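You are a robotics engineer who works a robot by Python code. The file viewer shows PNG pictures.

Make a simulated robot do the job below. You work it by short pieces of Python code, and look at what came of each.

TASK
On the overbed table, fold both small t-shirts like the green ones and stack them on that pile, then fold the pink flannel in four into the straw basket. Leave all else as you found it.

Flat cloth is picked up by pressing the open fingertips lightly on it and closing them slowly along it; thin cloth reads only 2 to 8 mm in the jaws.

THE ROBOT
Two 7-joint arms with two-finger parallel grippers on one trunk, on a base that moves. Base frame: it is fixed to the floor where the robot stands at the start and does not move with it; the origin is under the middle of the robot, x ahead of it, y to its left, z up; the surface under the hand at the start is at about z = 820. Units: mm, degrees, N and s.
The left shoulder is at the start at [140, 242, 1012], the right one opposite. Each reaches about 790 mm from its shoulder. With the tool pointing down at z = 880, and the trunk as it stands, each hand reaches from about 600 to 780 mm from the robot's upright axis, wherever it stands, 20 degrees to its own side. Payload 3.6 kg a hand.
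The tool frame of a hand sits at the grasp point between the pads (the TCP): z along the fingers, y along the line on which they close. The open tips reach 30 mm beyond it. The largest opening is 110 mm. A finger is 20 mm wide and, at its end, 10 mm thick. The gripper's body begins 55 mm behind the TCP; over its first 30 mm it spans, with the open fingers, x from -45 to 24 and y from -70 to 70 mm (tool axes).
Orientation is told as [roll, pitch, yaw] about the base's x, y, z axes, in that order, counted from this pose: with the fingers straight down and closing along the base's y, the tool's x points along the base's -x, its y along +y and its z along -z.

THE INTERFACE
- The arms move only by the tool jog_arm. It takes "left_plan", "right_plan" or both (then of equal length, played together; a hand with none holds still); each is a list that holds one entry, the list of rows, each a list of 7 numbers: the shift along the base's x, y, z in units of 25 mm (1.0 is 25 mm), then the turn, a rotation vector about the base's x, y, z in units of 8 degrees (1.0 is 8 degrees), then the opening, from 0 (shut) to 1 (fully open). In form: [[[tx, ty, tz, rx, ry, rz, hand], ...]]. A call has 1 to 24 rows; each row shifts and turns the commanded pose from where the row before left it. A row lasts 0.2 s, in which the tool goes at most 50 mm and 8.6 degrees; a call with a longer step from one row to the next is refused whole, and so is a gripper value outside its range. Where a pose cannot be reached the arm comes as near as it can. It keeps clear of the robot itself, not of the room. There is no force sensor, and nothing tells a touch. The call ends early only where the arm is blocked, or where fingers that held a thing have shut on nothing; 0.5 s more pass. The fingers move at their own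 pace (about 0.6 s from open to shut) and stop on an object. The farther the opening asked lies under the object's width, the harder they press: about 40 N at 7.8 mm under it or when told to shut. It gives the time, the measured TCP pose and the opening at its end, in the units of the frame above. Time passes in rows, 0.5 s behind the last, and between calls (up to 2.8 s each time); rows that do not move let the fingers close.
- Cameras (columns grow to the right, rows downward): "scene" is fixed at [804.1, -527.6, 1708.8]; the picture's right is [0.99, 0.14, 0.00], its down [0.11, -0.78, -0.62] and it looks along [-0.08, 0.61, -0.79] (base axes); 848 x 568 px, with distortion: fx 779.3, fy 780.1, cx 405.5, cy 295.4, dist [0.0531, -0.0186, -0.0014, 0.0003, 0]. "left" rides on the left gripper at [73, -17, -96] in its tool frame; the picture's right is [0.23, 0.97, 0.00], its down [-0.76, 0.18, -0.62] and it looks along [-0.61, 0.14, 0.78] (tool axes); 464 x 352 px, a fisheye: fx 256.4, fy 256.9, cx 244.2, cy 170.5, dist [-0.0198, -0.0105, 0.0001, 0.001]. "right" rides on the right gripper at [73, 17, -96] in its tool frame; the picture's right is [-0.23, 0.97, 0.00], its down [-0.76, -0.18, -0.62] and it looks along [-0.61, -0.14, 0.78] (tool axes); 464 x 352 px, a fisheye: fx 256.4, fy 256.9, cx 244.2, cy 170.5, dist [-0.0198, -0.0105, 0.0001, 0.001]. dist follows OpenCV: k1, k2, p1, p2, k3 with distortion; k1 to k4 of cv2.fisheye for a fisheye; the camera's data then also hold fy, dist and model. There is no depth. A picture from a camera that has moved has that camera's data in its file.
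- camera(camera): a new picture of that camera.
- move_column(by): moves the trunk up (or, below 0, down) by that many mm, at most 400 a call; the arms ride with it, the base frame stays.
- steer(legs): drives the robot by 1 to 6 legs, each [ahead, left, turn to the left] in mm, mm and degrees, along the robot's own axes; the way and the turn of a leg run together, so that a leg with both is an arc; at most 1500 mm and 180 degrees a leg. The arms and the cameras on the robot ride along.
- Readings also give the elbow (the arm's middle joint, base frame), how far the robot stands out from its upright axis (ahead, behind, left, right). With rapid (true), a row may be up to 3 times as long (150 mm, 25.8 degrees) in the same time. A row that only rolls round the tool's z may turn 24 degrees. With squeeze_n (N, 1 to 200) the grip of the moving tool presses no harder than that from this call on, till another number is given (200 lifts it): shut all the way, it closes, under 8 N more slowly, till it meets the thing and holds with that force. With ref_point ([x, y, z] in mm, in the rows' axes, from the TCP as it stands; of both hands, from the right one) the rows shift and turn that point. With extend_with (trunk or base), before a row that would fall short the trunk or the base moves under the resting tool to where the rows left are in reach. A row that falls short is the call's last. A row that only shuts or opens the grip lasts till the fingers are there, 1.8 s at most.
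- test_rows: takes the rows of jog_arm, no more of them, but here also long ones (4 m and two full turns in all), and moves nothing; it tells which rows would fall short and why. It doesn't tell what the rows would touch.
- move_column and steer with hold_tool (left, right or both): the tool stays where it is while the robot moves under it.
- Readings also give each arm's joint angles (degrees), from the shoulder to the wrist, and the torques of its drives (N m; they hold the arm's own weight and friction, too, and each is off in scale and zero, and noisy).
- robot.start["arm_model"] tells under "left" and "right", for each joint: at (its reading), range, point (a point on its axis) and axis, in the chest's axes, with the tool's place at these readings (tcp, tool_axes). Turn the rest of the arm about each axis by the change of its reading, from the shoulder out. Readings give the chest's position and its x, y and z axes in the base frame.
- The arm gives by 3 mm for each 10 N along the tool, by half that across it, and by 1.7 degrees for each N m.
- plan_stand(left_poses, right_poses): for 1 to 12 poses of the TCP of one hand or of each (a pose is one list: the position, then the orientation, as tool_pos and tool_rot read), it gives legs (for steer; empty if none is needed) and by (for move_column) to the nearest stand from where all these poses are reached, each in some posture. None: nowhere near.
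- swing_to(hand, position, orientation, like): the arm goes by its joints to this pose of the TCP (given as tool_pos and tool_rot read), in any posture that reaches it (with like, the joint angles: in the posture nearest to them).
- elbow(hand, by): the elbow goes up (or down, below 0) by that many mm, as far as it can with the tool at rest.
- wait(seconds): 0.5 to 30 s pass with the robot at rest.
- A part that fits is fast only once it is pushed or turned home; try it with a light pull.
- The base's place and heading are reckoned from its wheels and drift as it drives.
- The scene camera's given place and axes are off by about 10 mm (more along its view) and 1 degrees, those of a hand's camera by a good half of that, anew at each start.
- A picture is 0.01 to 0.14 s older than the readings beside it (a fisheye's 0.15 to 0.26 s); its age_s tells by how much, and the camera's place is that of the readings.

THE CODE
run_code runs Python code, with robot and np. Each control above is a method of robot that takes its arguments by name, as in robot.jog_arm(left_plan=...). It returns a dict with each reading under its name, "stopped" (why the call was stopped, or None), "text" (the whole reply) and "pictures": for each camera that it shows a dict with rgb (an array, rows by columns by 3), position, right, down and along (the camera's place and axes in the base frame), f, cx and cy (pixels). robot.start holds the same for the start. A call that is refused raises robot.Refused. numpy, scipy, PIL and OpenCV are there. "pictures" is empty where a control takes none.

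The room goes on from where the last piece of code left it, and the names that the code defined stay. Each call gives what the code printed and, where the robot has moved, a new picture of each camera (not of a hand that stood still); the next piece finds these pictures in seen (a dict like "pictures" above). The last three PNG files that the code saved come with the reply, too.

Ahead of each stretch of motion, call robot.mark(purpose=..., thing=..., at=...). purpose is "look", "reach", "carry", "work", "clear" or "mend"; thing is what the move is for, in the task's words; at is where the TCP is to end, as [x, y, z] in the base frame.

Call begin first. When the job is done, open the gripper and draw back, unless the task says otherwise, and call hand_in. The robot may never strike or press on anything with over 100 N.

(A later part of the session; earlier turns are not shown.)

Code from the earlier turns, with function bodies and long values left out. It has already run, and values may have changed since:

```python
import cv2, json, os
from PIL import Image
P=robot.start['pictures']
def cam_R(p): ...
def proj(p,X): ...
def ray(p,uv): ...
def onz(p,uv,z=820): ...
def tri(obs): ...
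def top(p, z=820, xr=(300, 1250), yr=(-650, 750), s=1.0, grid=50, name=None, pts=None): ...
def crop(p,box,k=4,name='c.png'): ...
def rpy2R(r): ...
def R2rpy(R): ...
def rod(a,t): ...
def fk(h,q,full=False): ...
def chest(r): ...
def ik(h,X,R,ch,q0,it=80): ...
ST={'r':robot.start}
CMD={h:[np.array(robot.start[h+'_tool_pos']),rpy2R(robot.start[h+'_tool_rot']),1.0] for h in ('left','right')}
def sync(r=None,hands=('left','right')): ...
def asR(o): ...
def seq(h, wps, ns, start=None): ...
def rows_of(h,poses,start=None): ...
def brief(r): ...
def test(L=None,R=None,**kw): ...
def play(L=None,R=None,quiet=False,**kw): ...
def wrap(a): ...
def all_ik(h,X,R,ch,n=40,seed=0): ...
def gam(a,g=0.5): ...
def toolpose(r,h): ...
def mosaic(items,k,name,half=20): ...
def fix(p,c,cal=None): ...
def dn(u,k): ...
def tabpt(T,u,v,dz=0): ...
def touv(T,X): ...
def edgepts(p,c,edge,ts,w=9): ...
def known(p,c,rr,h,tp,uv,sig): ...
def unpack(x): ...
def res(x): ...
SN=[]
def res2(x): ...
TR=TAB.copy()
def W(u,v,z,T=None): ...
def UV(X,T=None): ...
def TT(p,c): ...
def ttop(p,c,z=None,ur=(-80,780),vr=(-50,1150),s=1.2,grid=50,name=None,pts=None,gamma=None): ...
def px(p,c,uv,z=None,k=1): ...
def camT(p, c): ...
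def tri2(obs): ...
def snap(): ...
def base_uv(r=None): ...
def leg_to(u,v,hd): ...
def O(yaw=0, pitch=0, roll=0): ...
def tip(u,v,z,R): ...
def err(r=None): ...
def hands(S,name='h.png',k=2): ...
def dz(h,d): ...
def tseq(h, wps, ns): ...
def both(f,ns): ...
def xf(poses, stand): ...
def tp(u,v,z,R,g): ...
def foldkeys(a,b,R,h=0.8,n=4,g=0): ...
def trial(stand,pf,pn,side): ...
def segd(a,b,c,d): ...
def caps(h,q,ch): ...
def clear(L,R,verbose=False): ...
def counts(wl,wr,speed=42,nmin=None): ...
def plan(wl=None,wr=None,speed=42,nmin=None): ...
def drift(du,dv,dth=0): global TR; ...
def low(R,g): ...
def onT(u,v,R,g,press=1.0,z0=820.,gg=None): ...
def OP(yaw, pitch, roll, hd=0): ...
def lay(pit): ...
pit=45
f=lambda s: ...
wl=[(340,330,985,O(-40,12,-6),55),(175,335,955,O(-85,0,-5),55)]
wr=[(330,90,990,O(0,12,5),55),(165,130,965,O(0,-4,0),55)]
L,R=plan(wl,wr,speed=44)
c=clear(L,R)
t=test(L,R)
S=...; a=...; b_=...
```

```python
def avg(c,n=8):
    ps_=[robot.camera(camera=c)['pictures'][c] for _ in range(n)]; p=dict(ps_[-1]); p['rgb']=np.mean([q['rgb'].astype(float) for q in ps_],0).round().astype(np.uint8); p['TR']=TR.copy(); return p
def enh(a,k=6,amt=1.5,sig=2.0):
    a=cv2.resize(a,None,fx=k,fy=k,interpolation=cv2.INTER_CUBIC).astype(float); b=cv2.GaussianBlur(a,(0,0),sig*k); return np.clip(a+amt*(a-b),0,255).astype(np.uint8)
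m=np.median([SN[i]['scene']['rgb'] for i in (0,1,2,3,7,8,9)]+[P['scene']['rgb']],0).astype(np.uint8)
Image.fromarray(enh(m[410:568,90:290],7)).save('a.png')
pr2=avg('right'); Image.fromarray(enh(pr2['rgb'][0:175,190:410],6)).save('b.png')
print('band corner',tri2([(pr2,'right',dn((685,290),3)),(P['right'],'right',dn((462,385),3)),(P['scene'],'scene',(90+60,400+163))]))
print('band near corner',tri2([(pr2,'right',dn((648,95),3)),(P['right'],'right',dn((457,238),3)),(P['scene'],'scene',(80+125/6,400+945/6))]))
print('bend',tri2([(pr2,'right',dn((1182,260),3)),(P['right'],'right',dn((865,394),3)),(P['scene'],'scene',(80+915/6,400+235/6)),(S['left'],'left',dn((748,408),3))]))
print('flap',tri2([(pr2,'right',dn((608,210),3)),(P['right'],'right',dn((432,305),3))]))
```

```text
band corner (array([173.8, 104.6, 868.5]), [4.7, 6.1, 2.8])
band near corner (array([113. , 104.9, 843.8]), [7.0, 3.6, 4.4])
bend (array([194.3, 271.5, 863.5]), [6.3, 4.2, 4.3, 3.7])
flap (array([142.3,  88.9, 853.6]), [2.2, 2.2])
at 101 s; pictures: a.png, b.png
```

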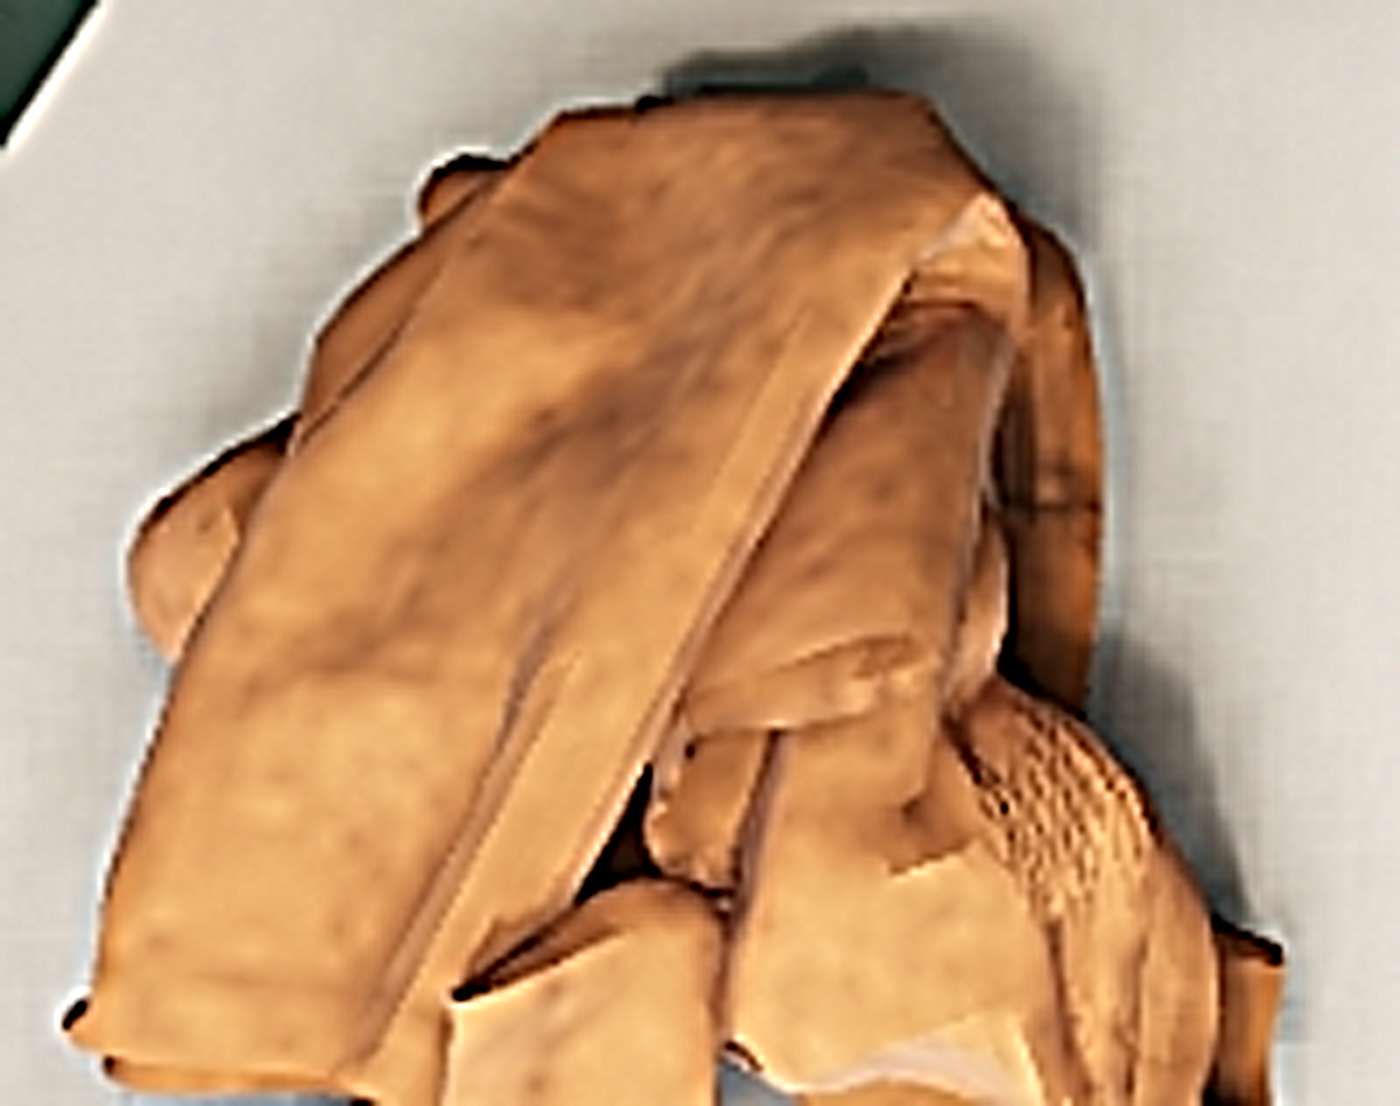

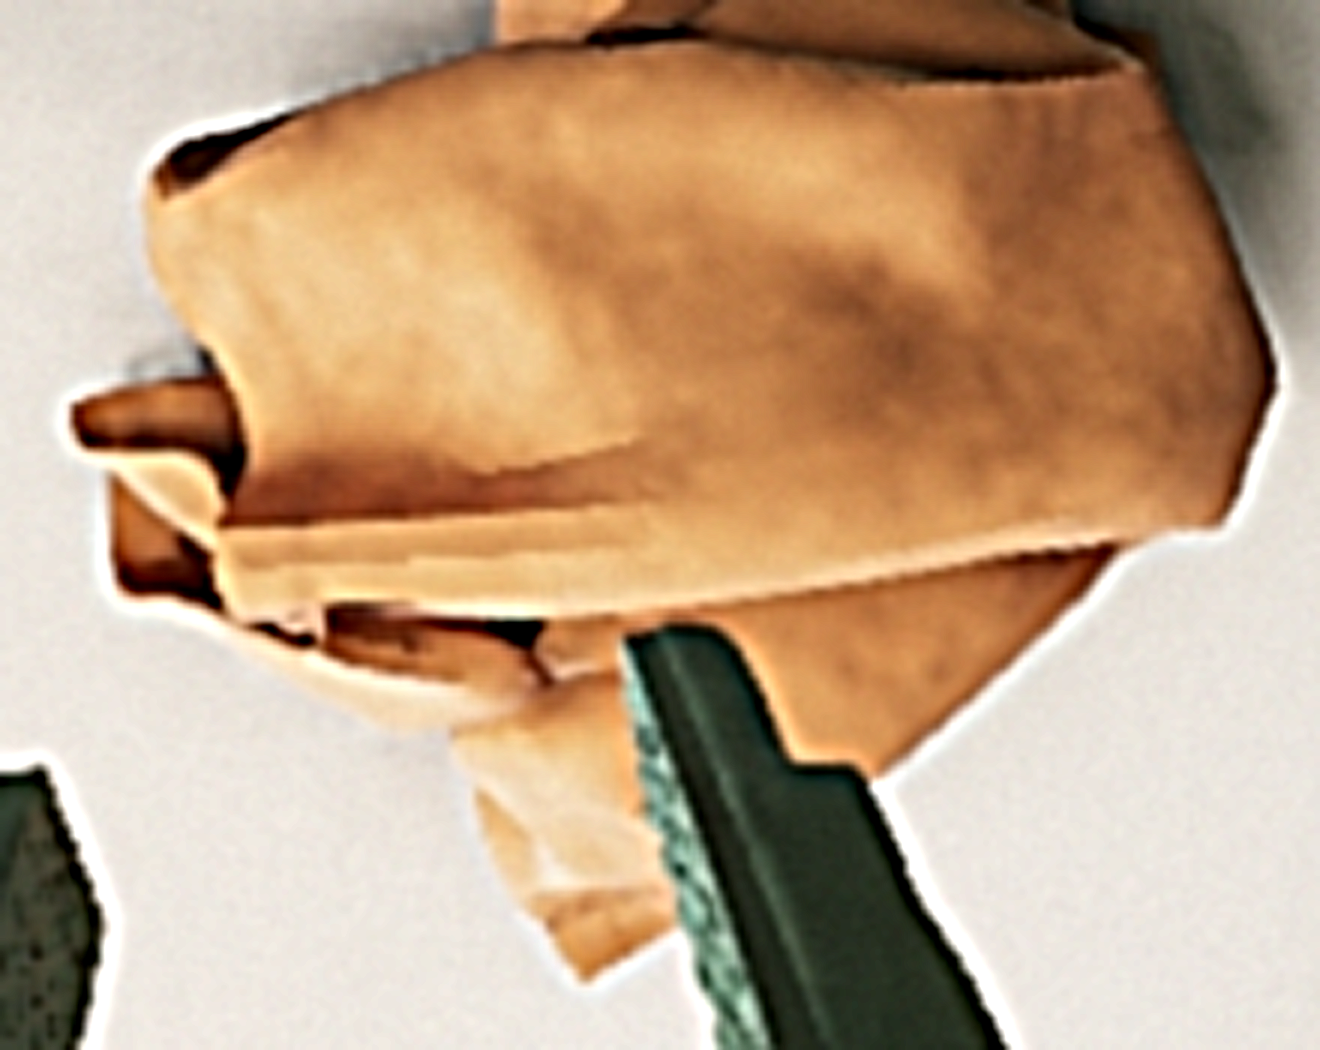

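```python
wl=[(200,400,965,O(-85,0,-12),55),(205,420,965,O(-85,0,-15),55)]; wr=[(172,132,905,O(80,0,0),40),(173,133,885,O(84,0,0),40)]
L,R=plan(wl,wr,speed=[40,20]); c=clear(L,R); t=test(L,R); print(len(L),t,c)
robot.mark(purpose='reach',thing='orange t-shirt',at=tip(174,133,852,O(84)).tolist())
if min(c)>15 and 'every row' in t:
    r=play(L,R); S=snap(); pr3=avg('right',5)
    Image.fromarray(enh(pr3['rgb'][20:230,110:400],5,1.0)).save('r.png')
    ttop(pr3,'right',z=862,ur=(80,260),vr=(50,260),s=5,name='b.png')
```

```text
12 every row is in reach [83, 93, 101, 111, 122, 135, 149, 164, 180, 188, 201, 213]
t 104.2 stopped None base [53.3, -77.5, -10.5] trunk [-130.0, 633.0]
  left [585.9, 31.7, 994.0] [-1.0, -15.0, -94.7] w 54.3 q [122.5, 52.9, -74.6, 110.0, 154.7, -120.3, 19.5] elb [482.0, 324.0, 1063.0]
  right [503.4, -252.3, 915.3] [0.1, -0.1, 74.2] w 38.9 q [110.0, 28.2, -72.4, 114.7, 147.6, -134.2, 53.0] elb [413.9, -515.1, 1019.0]
at 104 s; pictures: scene, right, left, r.png, b.png
```

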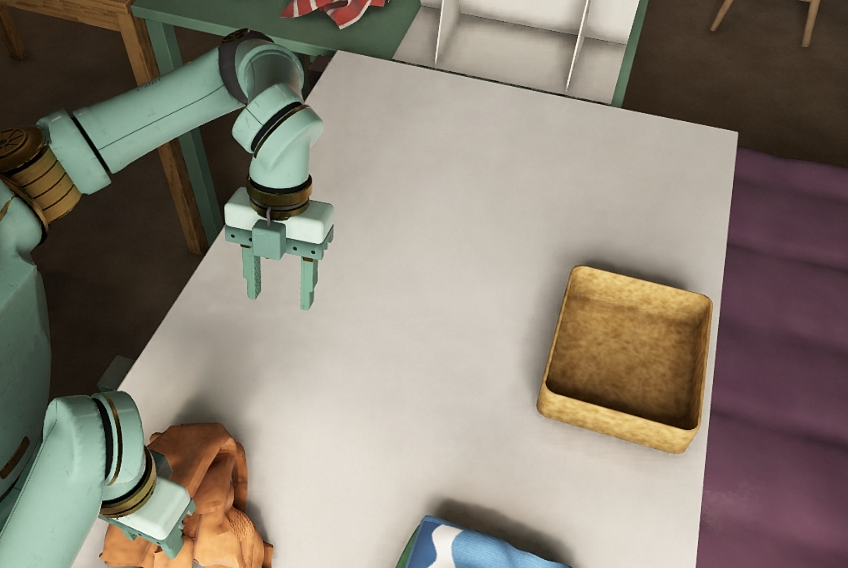

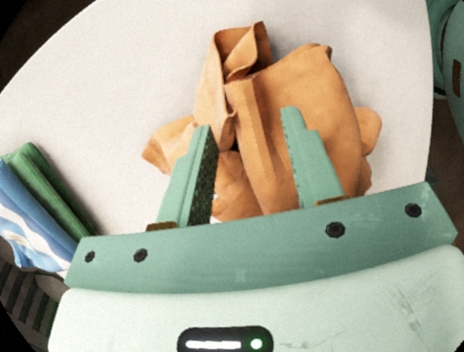

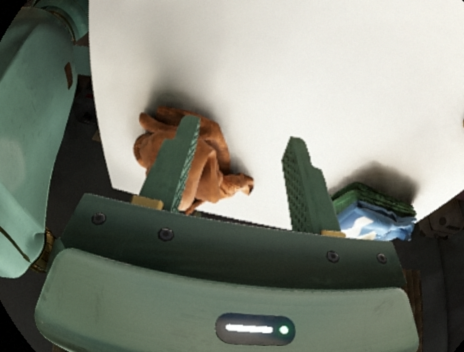

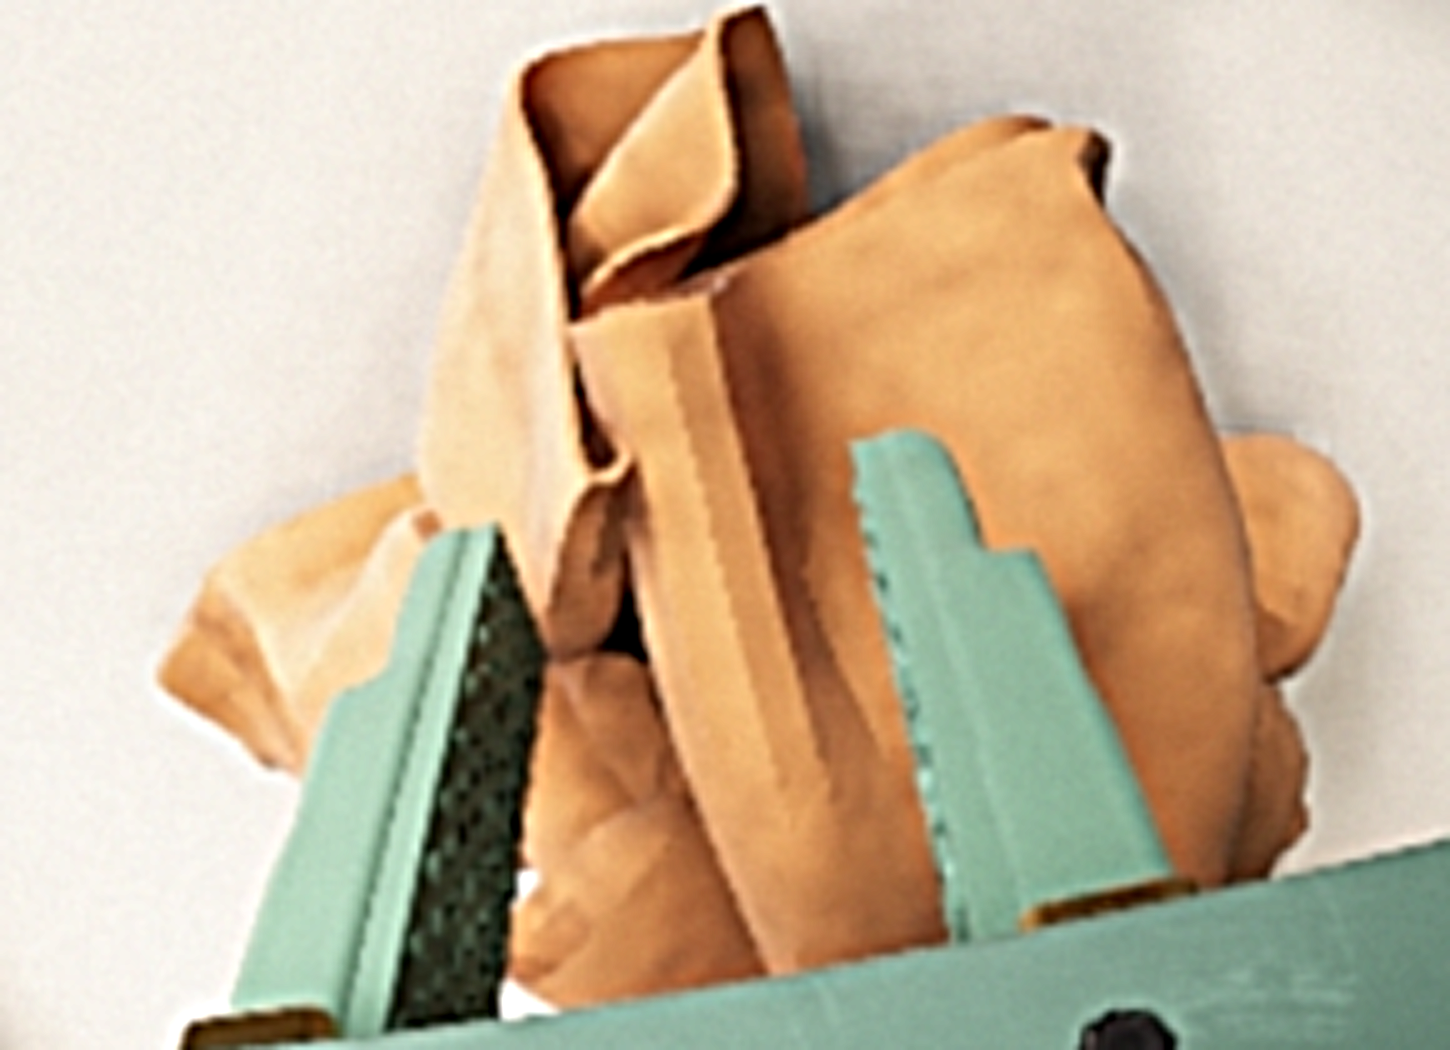

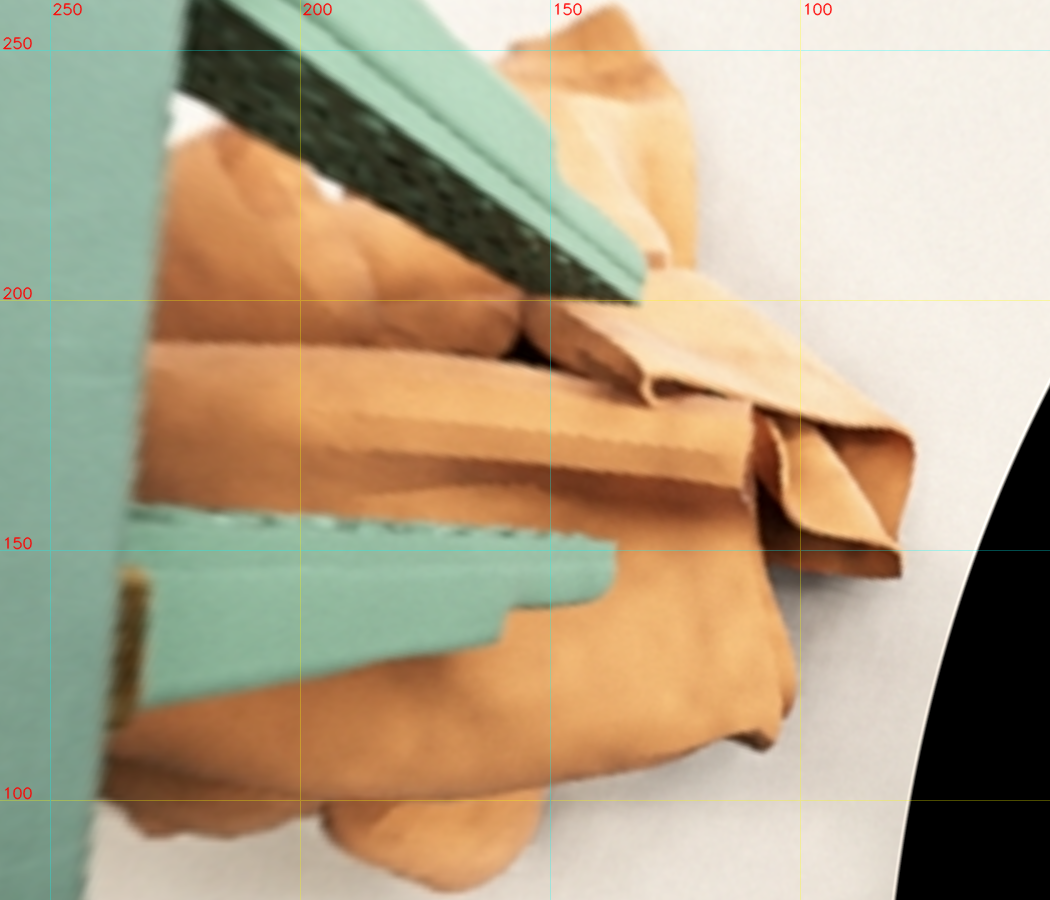

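```python
Rr=O(82)
L,R=plan(None,[(172,155,878,Rr,40),(172,155,852,Rr,40),(172,155,851,Rr,0),(172,155,851,Rr,0)],speed=[25,13,30,30],nmin=[1,2,4,1])
r=play(L,R,squeeze_n=25,quiet=True); err()
L,R=plan(None,[(172,160,930,Rr,0)],speed=27); r=play(L,R,quiet=True); err(); S=snap(); hands(S,'a.png')
```

```text
left cmd z 994.0 meas-cmd [-0.68 -0.77  0.22] tq [12.72, -0.47, 6.2, -1.19, 0.15, 0.15, 0.01] w 54.3
   right cmd z 881.0 meas-cmd [-0.14 -0.23  0.6 ] tq [12.78, 0.23, 7.41, 0.17, -0.02, -0.01, -0.02] w 4.3
   left cmd z 994.0 meas-cmd [-0.58 -0.87  0.12] tq [12.69, -0.31, 6.17, -1.02, 0.16, 0.12, 0.03] w 54.3
   right cmd z 960.0 meas-cmd [-0.9  -0.76  1.5 ] tq [12.99, 1.32, 7.72, -0.85, 0.05, 0.1, -0.06] w 4.2
at 109 s; pictures: scene, right, a.png
```

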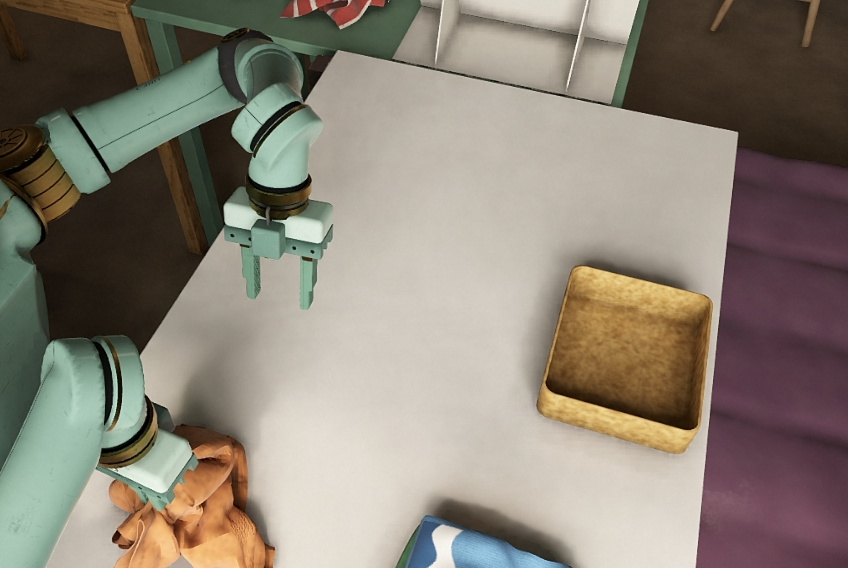

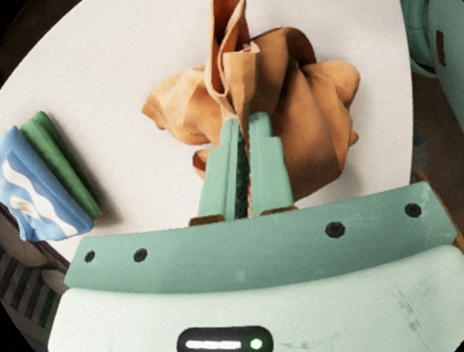

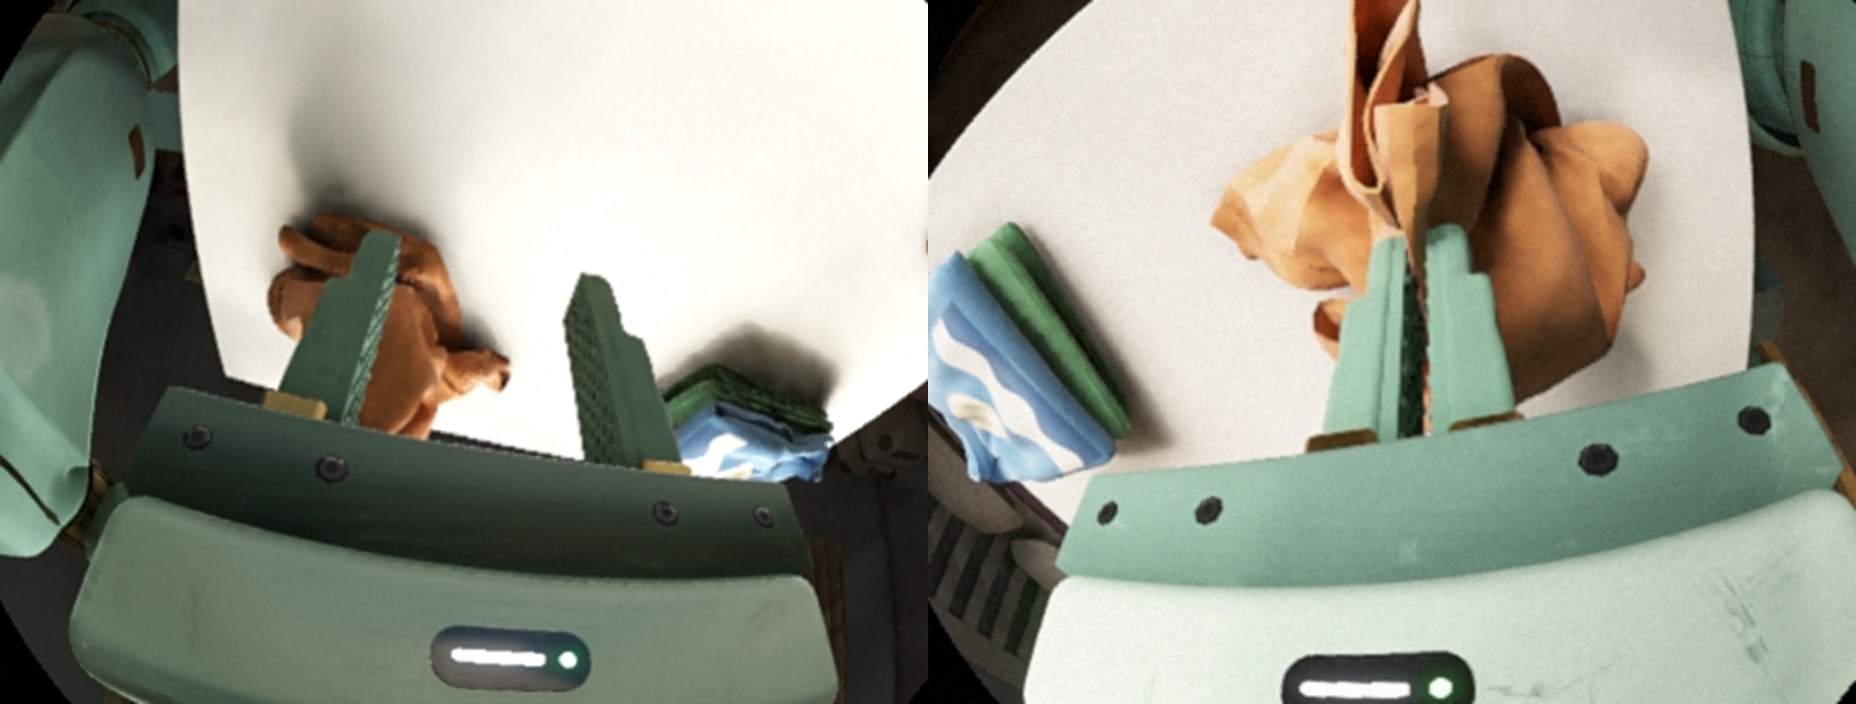

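```python
L,R=plan([(270,560,1010,O(-85,8,-35),55)],[(250,250,1090,O(82,20),0)],speed=36); c=clear(L,R); t=test(L,R); print(len(L),t,c)
robot.mark(purpose='work',thing='orange t-shirt',at=R[-1][0].tolist())
if min(c)>15 and 'every row' in t:
    r=play(L,R); S=snap(); hands(S,'a.png')
```

```text
6 every row is in reach [201, 217, 234, 249, 266, 282]
t 111.4 stopped None base [53.3, -77.4, -10.5] trunk [-130.0, 633.0]
  left [671.6, 169.4, 1034.7] [4.4, -35.7, -93.6] w 54.3 q [114.6, 66.3, -63.3, 85.2, 160.8, -121.6, -10.3] elb [434.0, 377.1, 1036.1]
  right [589.5, -147.9, 1118.7] [-19.7, -2.5, 72.7] w 4.2 q [139.6, 2.5, -74.1, 75.0, 148.6, -138.5, 45.0] elb [418.0, -376.9, 1173.0]
at 111 s; pictures: scene, right, left, a.png
```

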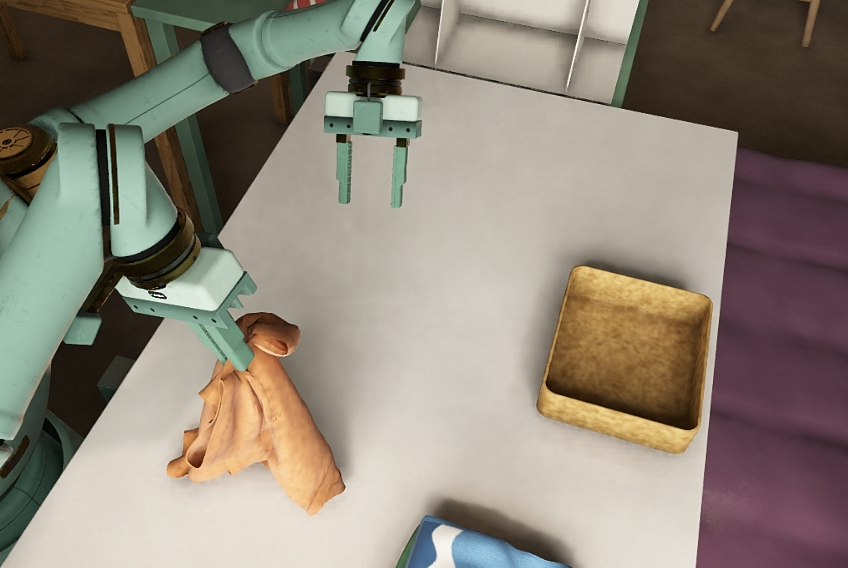

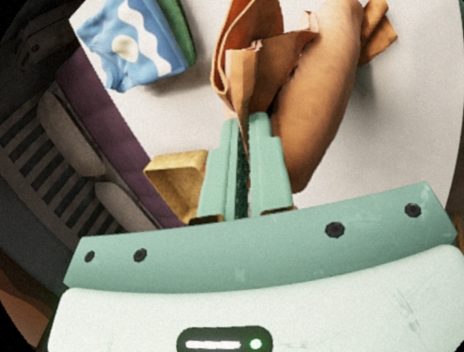

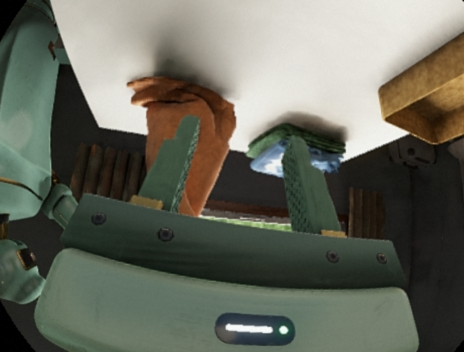

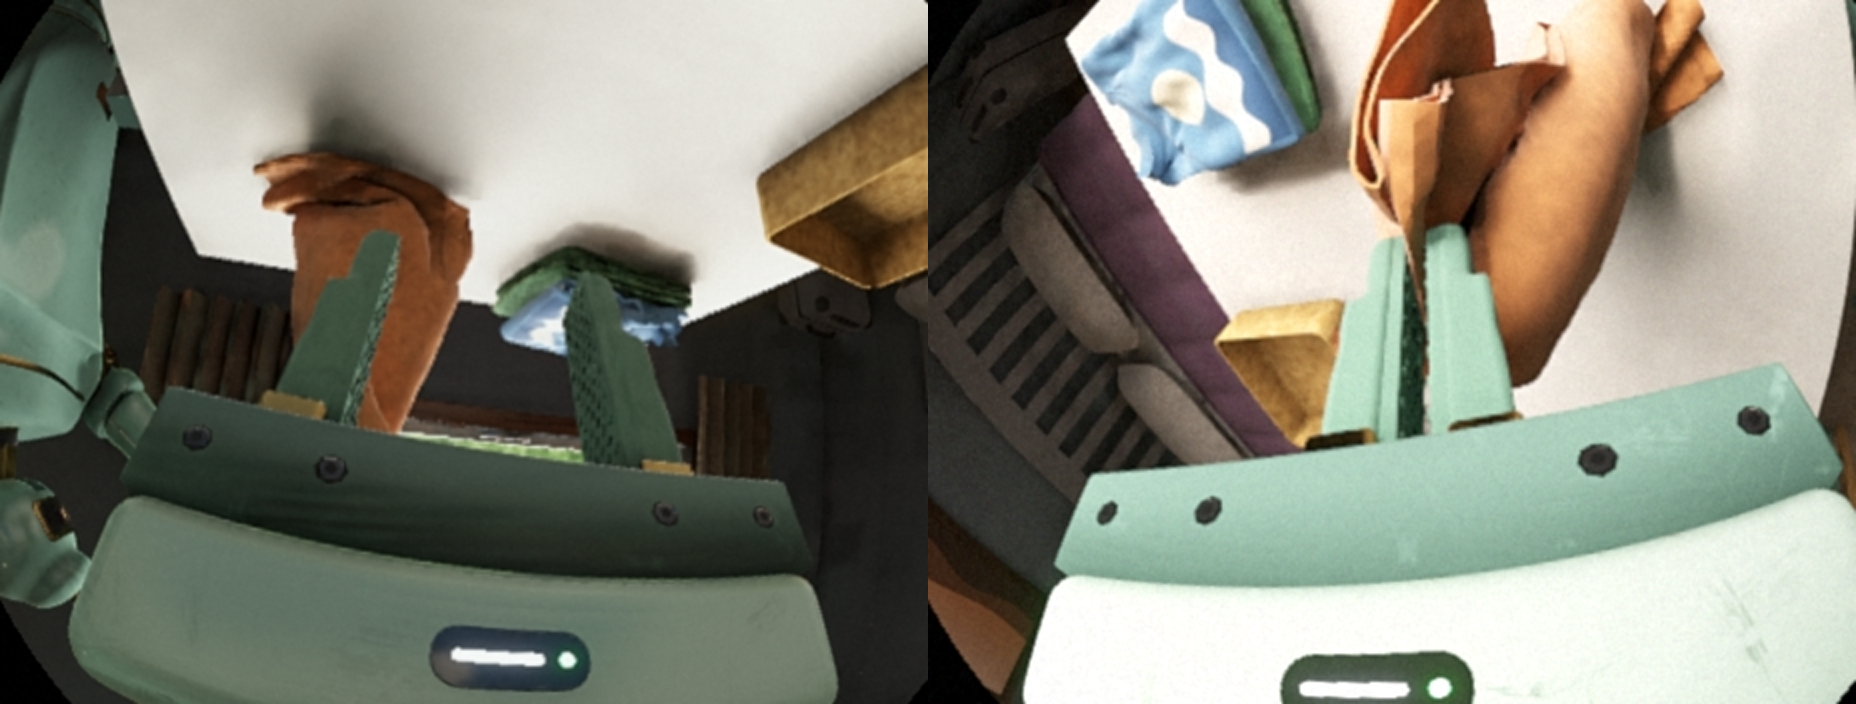

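```python
sa=avg('scene',5); Image.fromarray(enh(sa['rgb'][300:530,150:360],6,1.0)).save('a.png')
ra=avg('right',5); Image.fromarray(enh(ra['rgb'][0:200,190:410],6,1.0)).save('b.png')
```

```text
at 113 s; pictures: a.png, b.png
```

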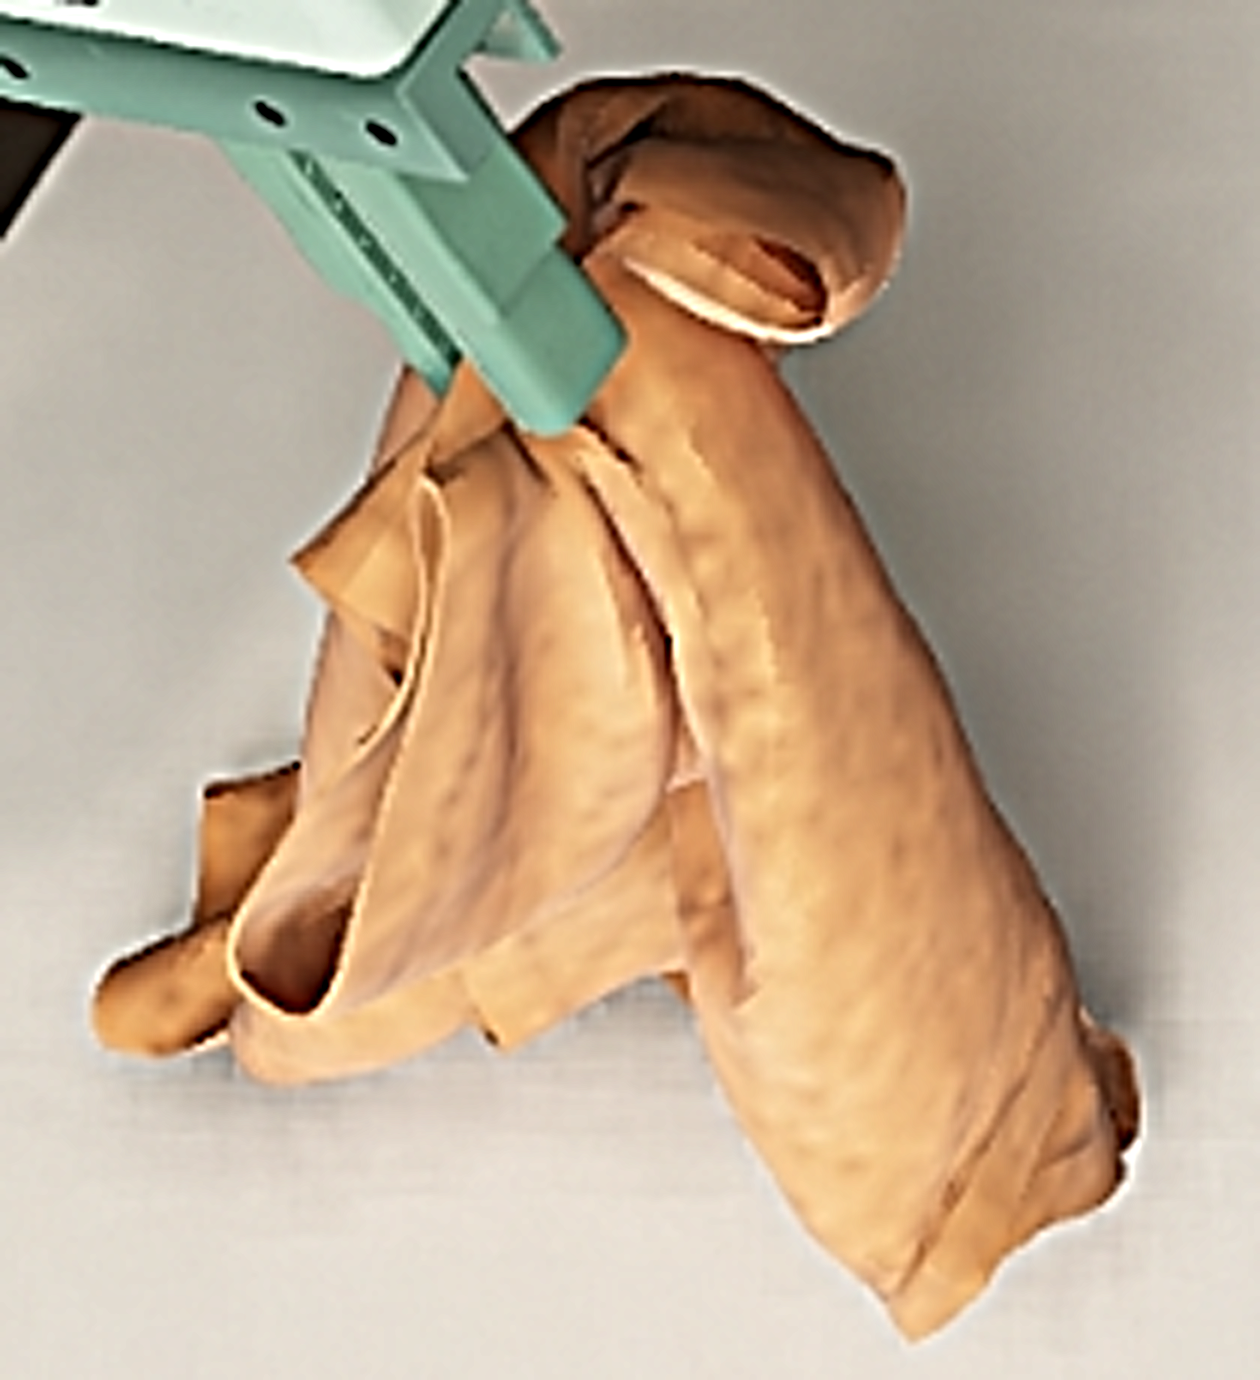

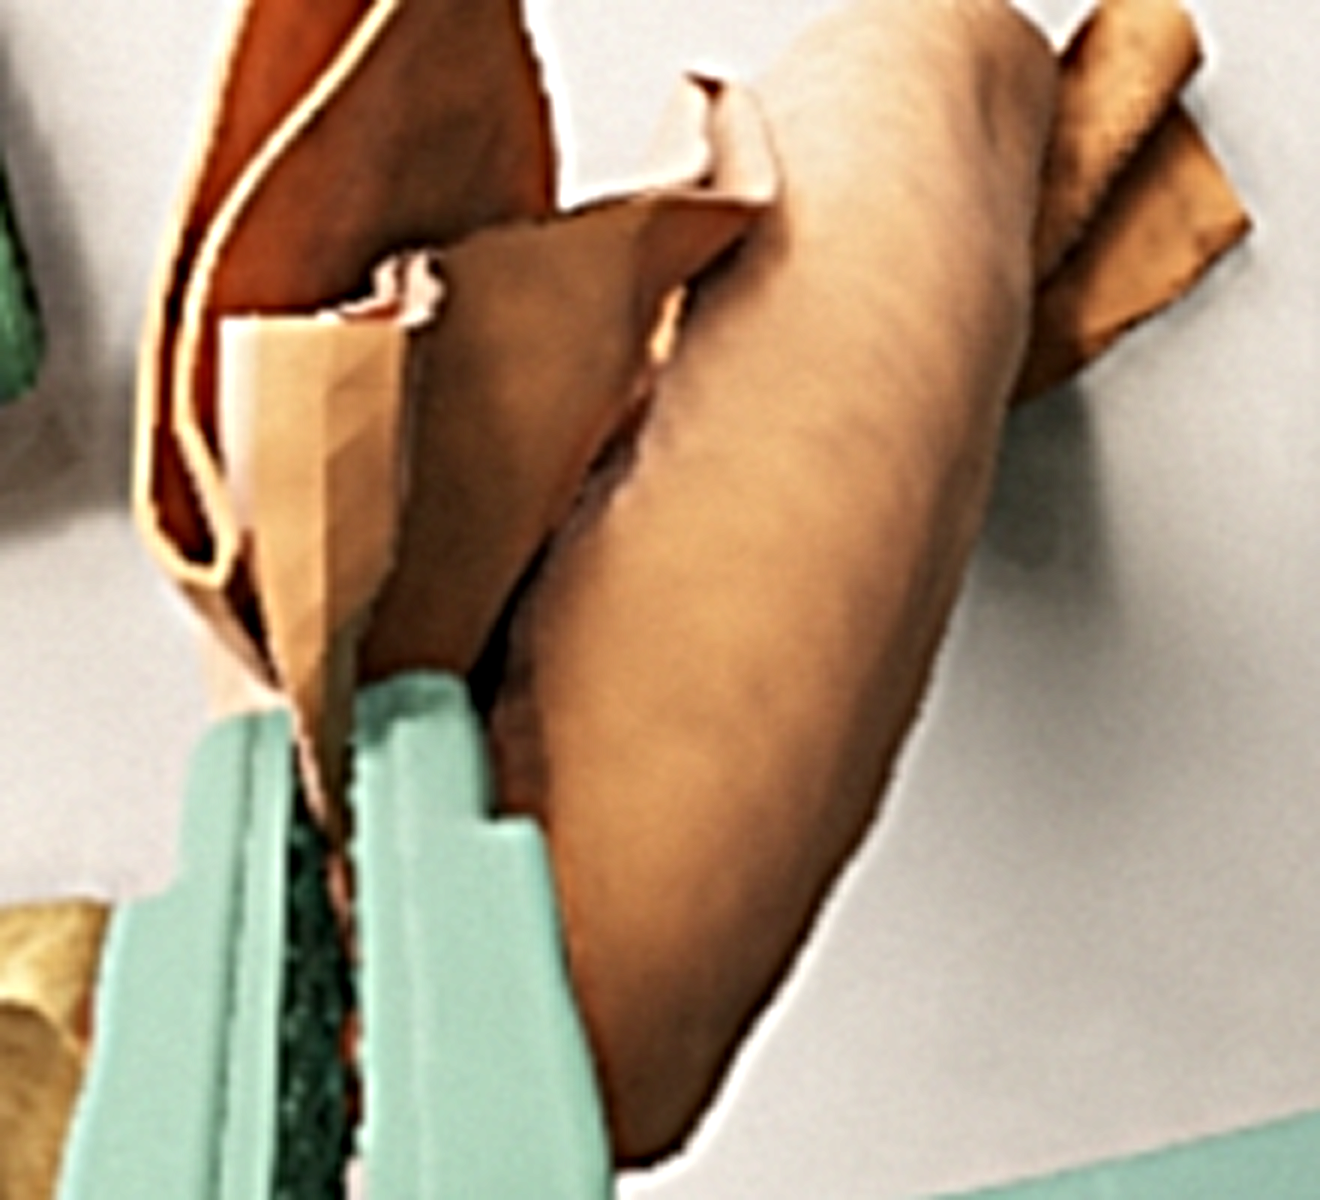

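```python
L,R=plan([(250,480,1010,O(-85,8,-30),55)],[(290,200,1230,O(82,38),0)],speed=36); c=clear(L,R); t=test(L,R); print(len(L),t,c)
robot.mark(purpose='carry',thing='orange t-shirt',at=W(290,560,1230).tolist())
if min(c)>15 and 'every row' in t:
    r=play(L,R,quiet=True)
    r=robot.steer(legs=[leg_to(-305,570,0)]); ST['r']=r; sync(); brief(r); print(base_uv())
    S=snap(); hands(S,'a.png')
```

```text
5 every row is in reach [280, 278, 279, 280, 282]
t 117.0 stopped None base [111.8, 249.9, -10.0] trunk [-131.0, 632.0]
  left [688.9, 423.3, 1036.3] [5.0, -30.7, -93.4] w 54.3 q [116.5, 62.0, -64.1, 99.5, 153.8, -114.8, 1.9] elb [499.8, 693.0, 1044.0]
  right [665.6, 129.1, 1254.3] [-37.7, -5.0, 74.4] w 4.2 q [149.7, 4.1, -68.6, 62.4, 136.7, -141.3, 29.8] elb [437.0, -47.9, 1221.0]
[-299.35  560.72   -0.18]
at 117 s; pictures: scene, right, left, a.png
```

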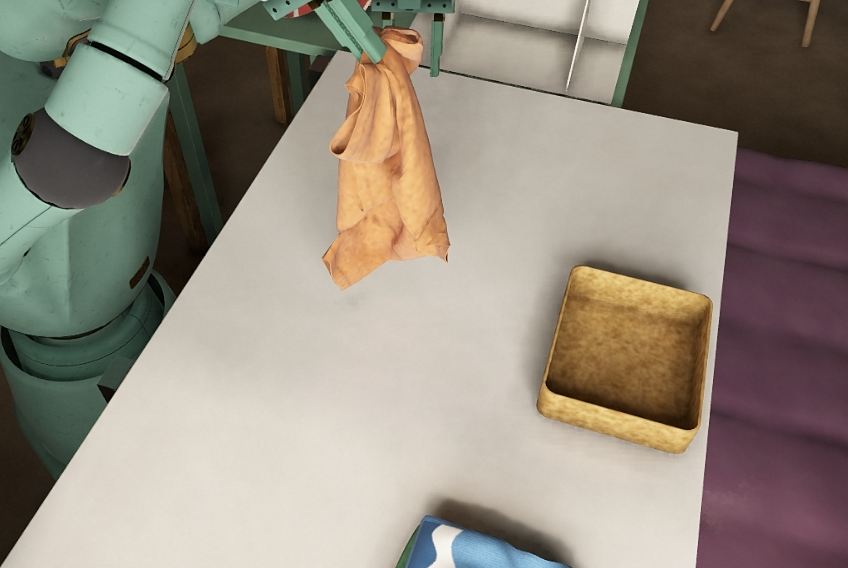

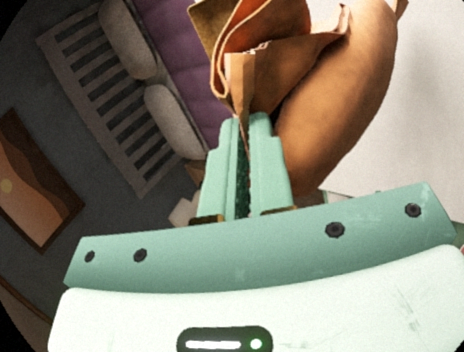

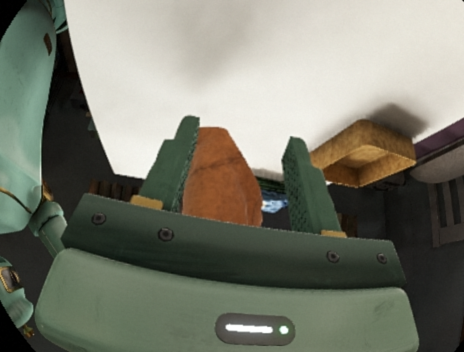

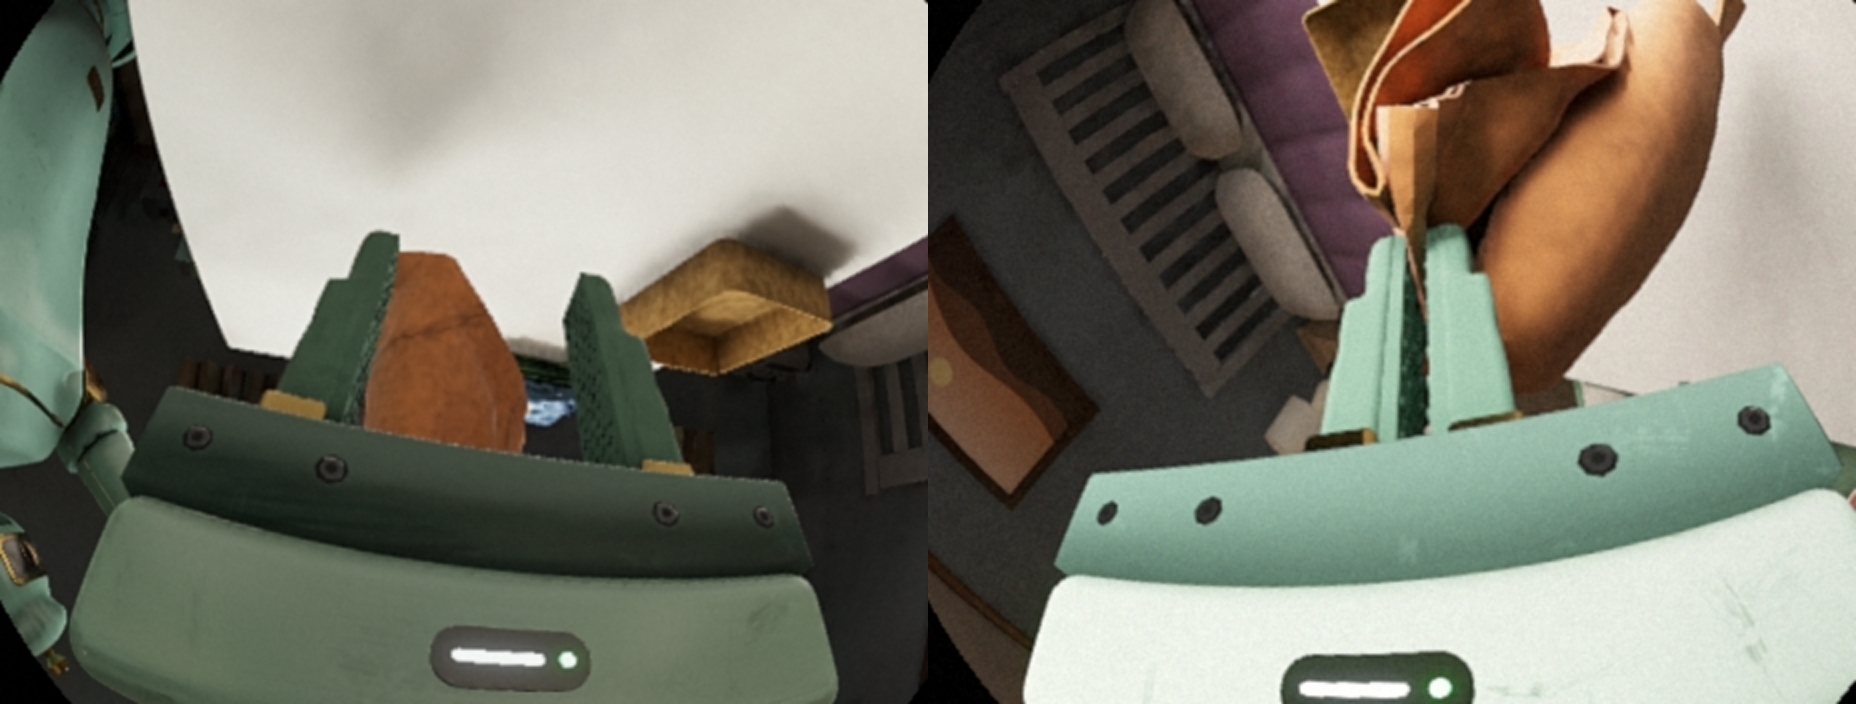

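```python
sa=avg('scene',6); Image.fromarray(enh(sa['rgb'][15:300,300:470],5,1.0)).save('a.png')
la=avg('left',6); Image.fromarray(enh(gam(la['rgb'][100:240,160:300],0.6),8,1.0)).save('b.png')
print([ (h,UV(CMD[h][0]+30*CMD[h][1][:,2])) for h in CMD])
```

```text
[('left', array([244. , 815.1])), ('right', array([285.4, 536.4]))]
at 120 s; pictures: a.png, b.png
```

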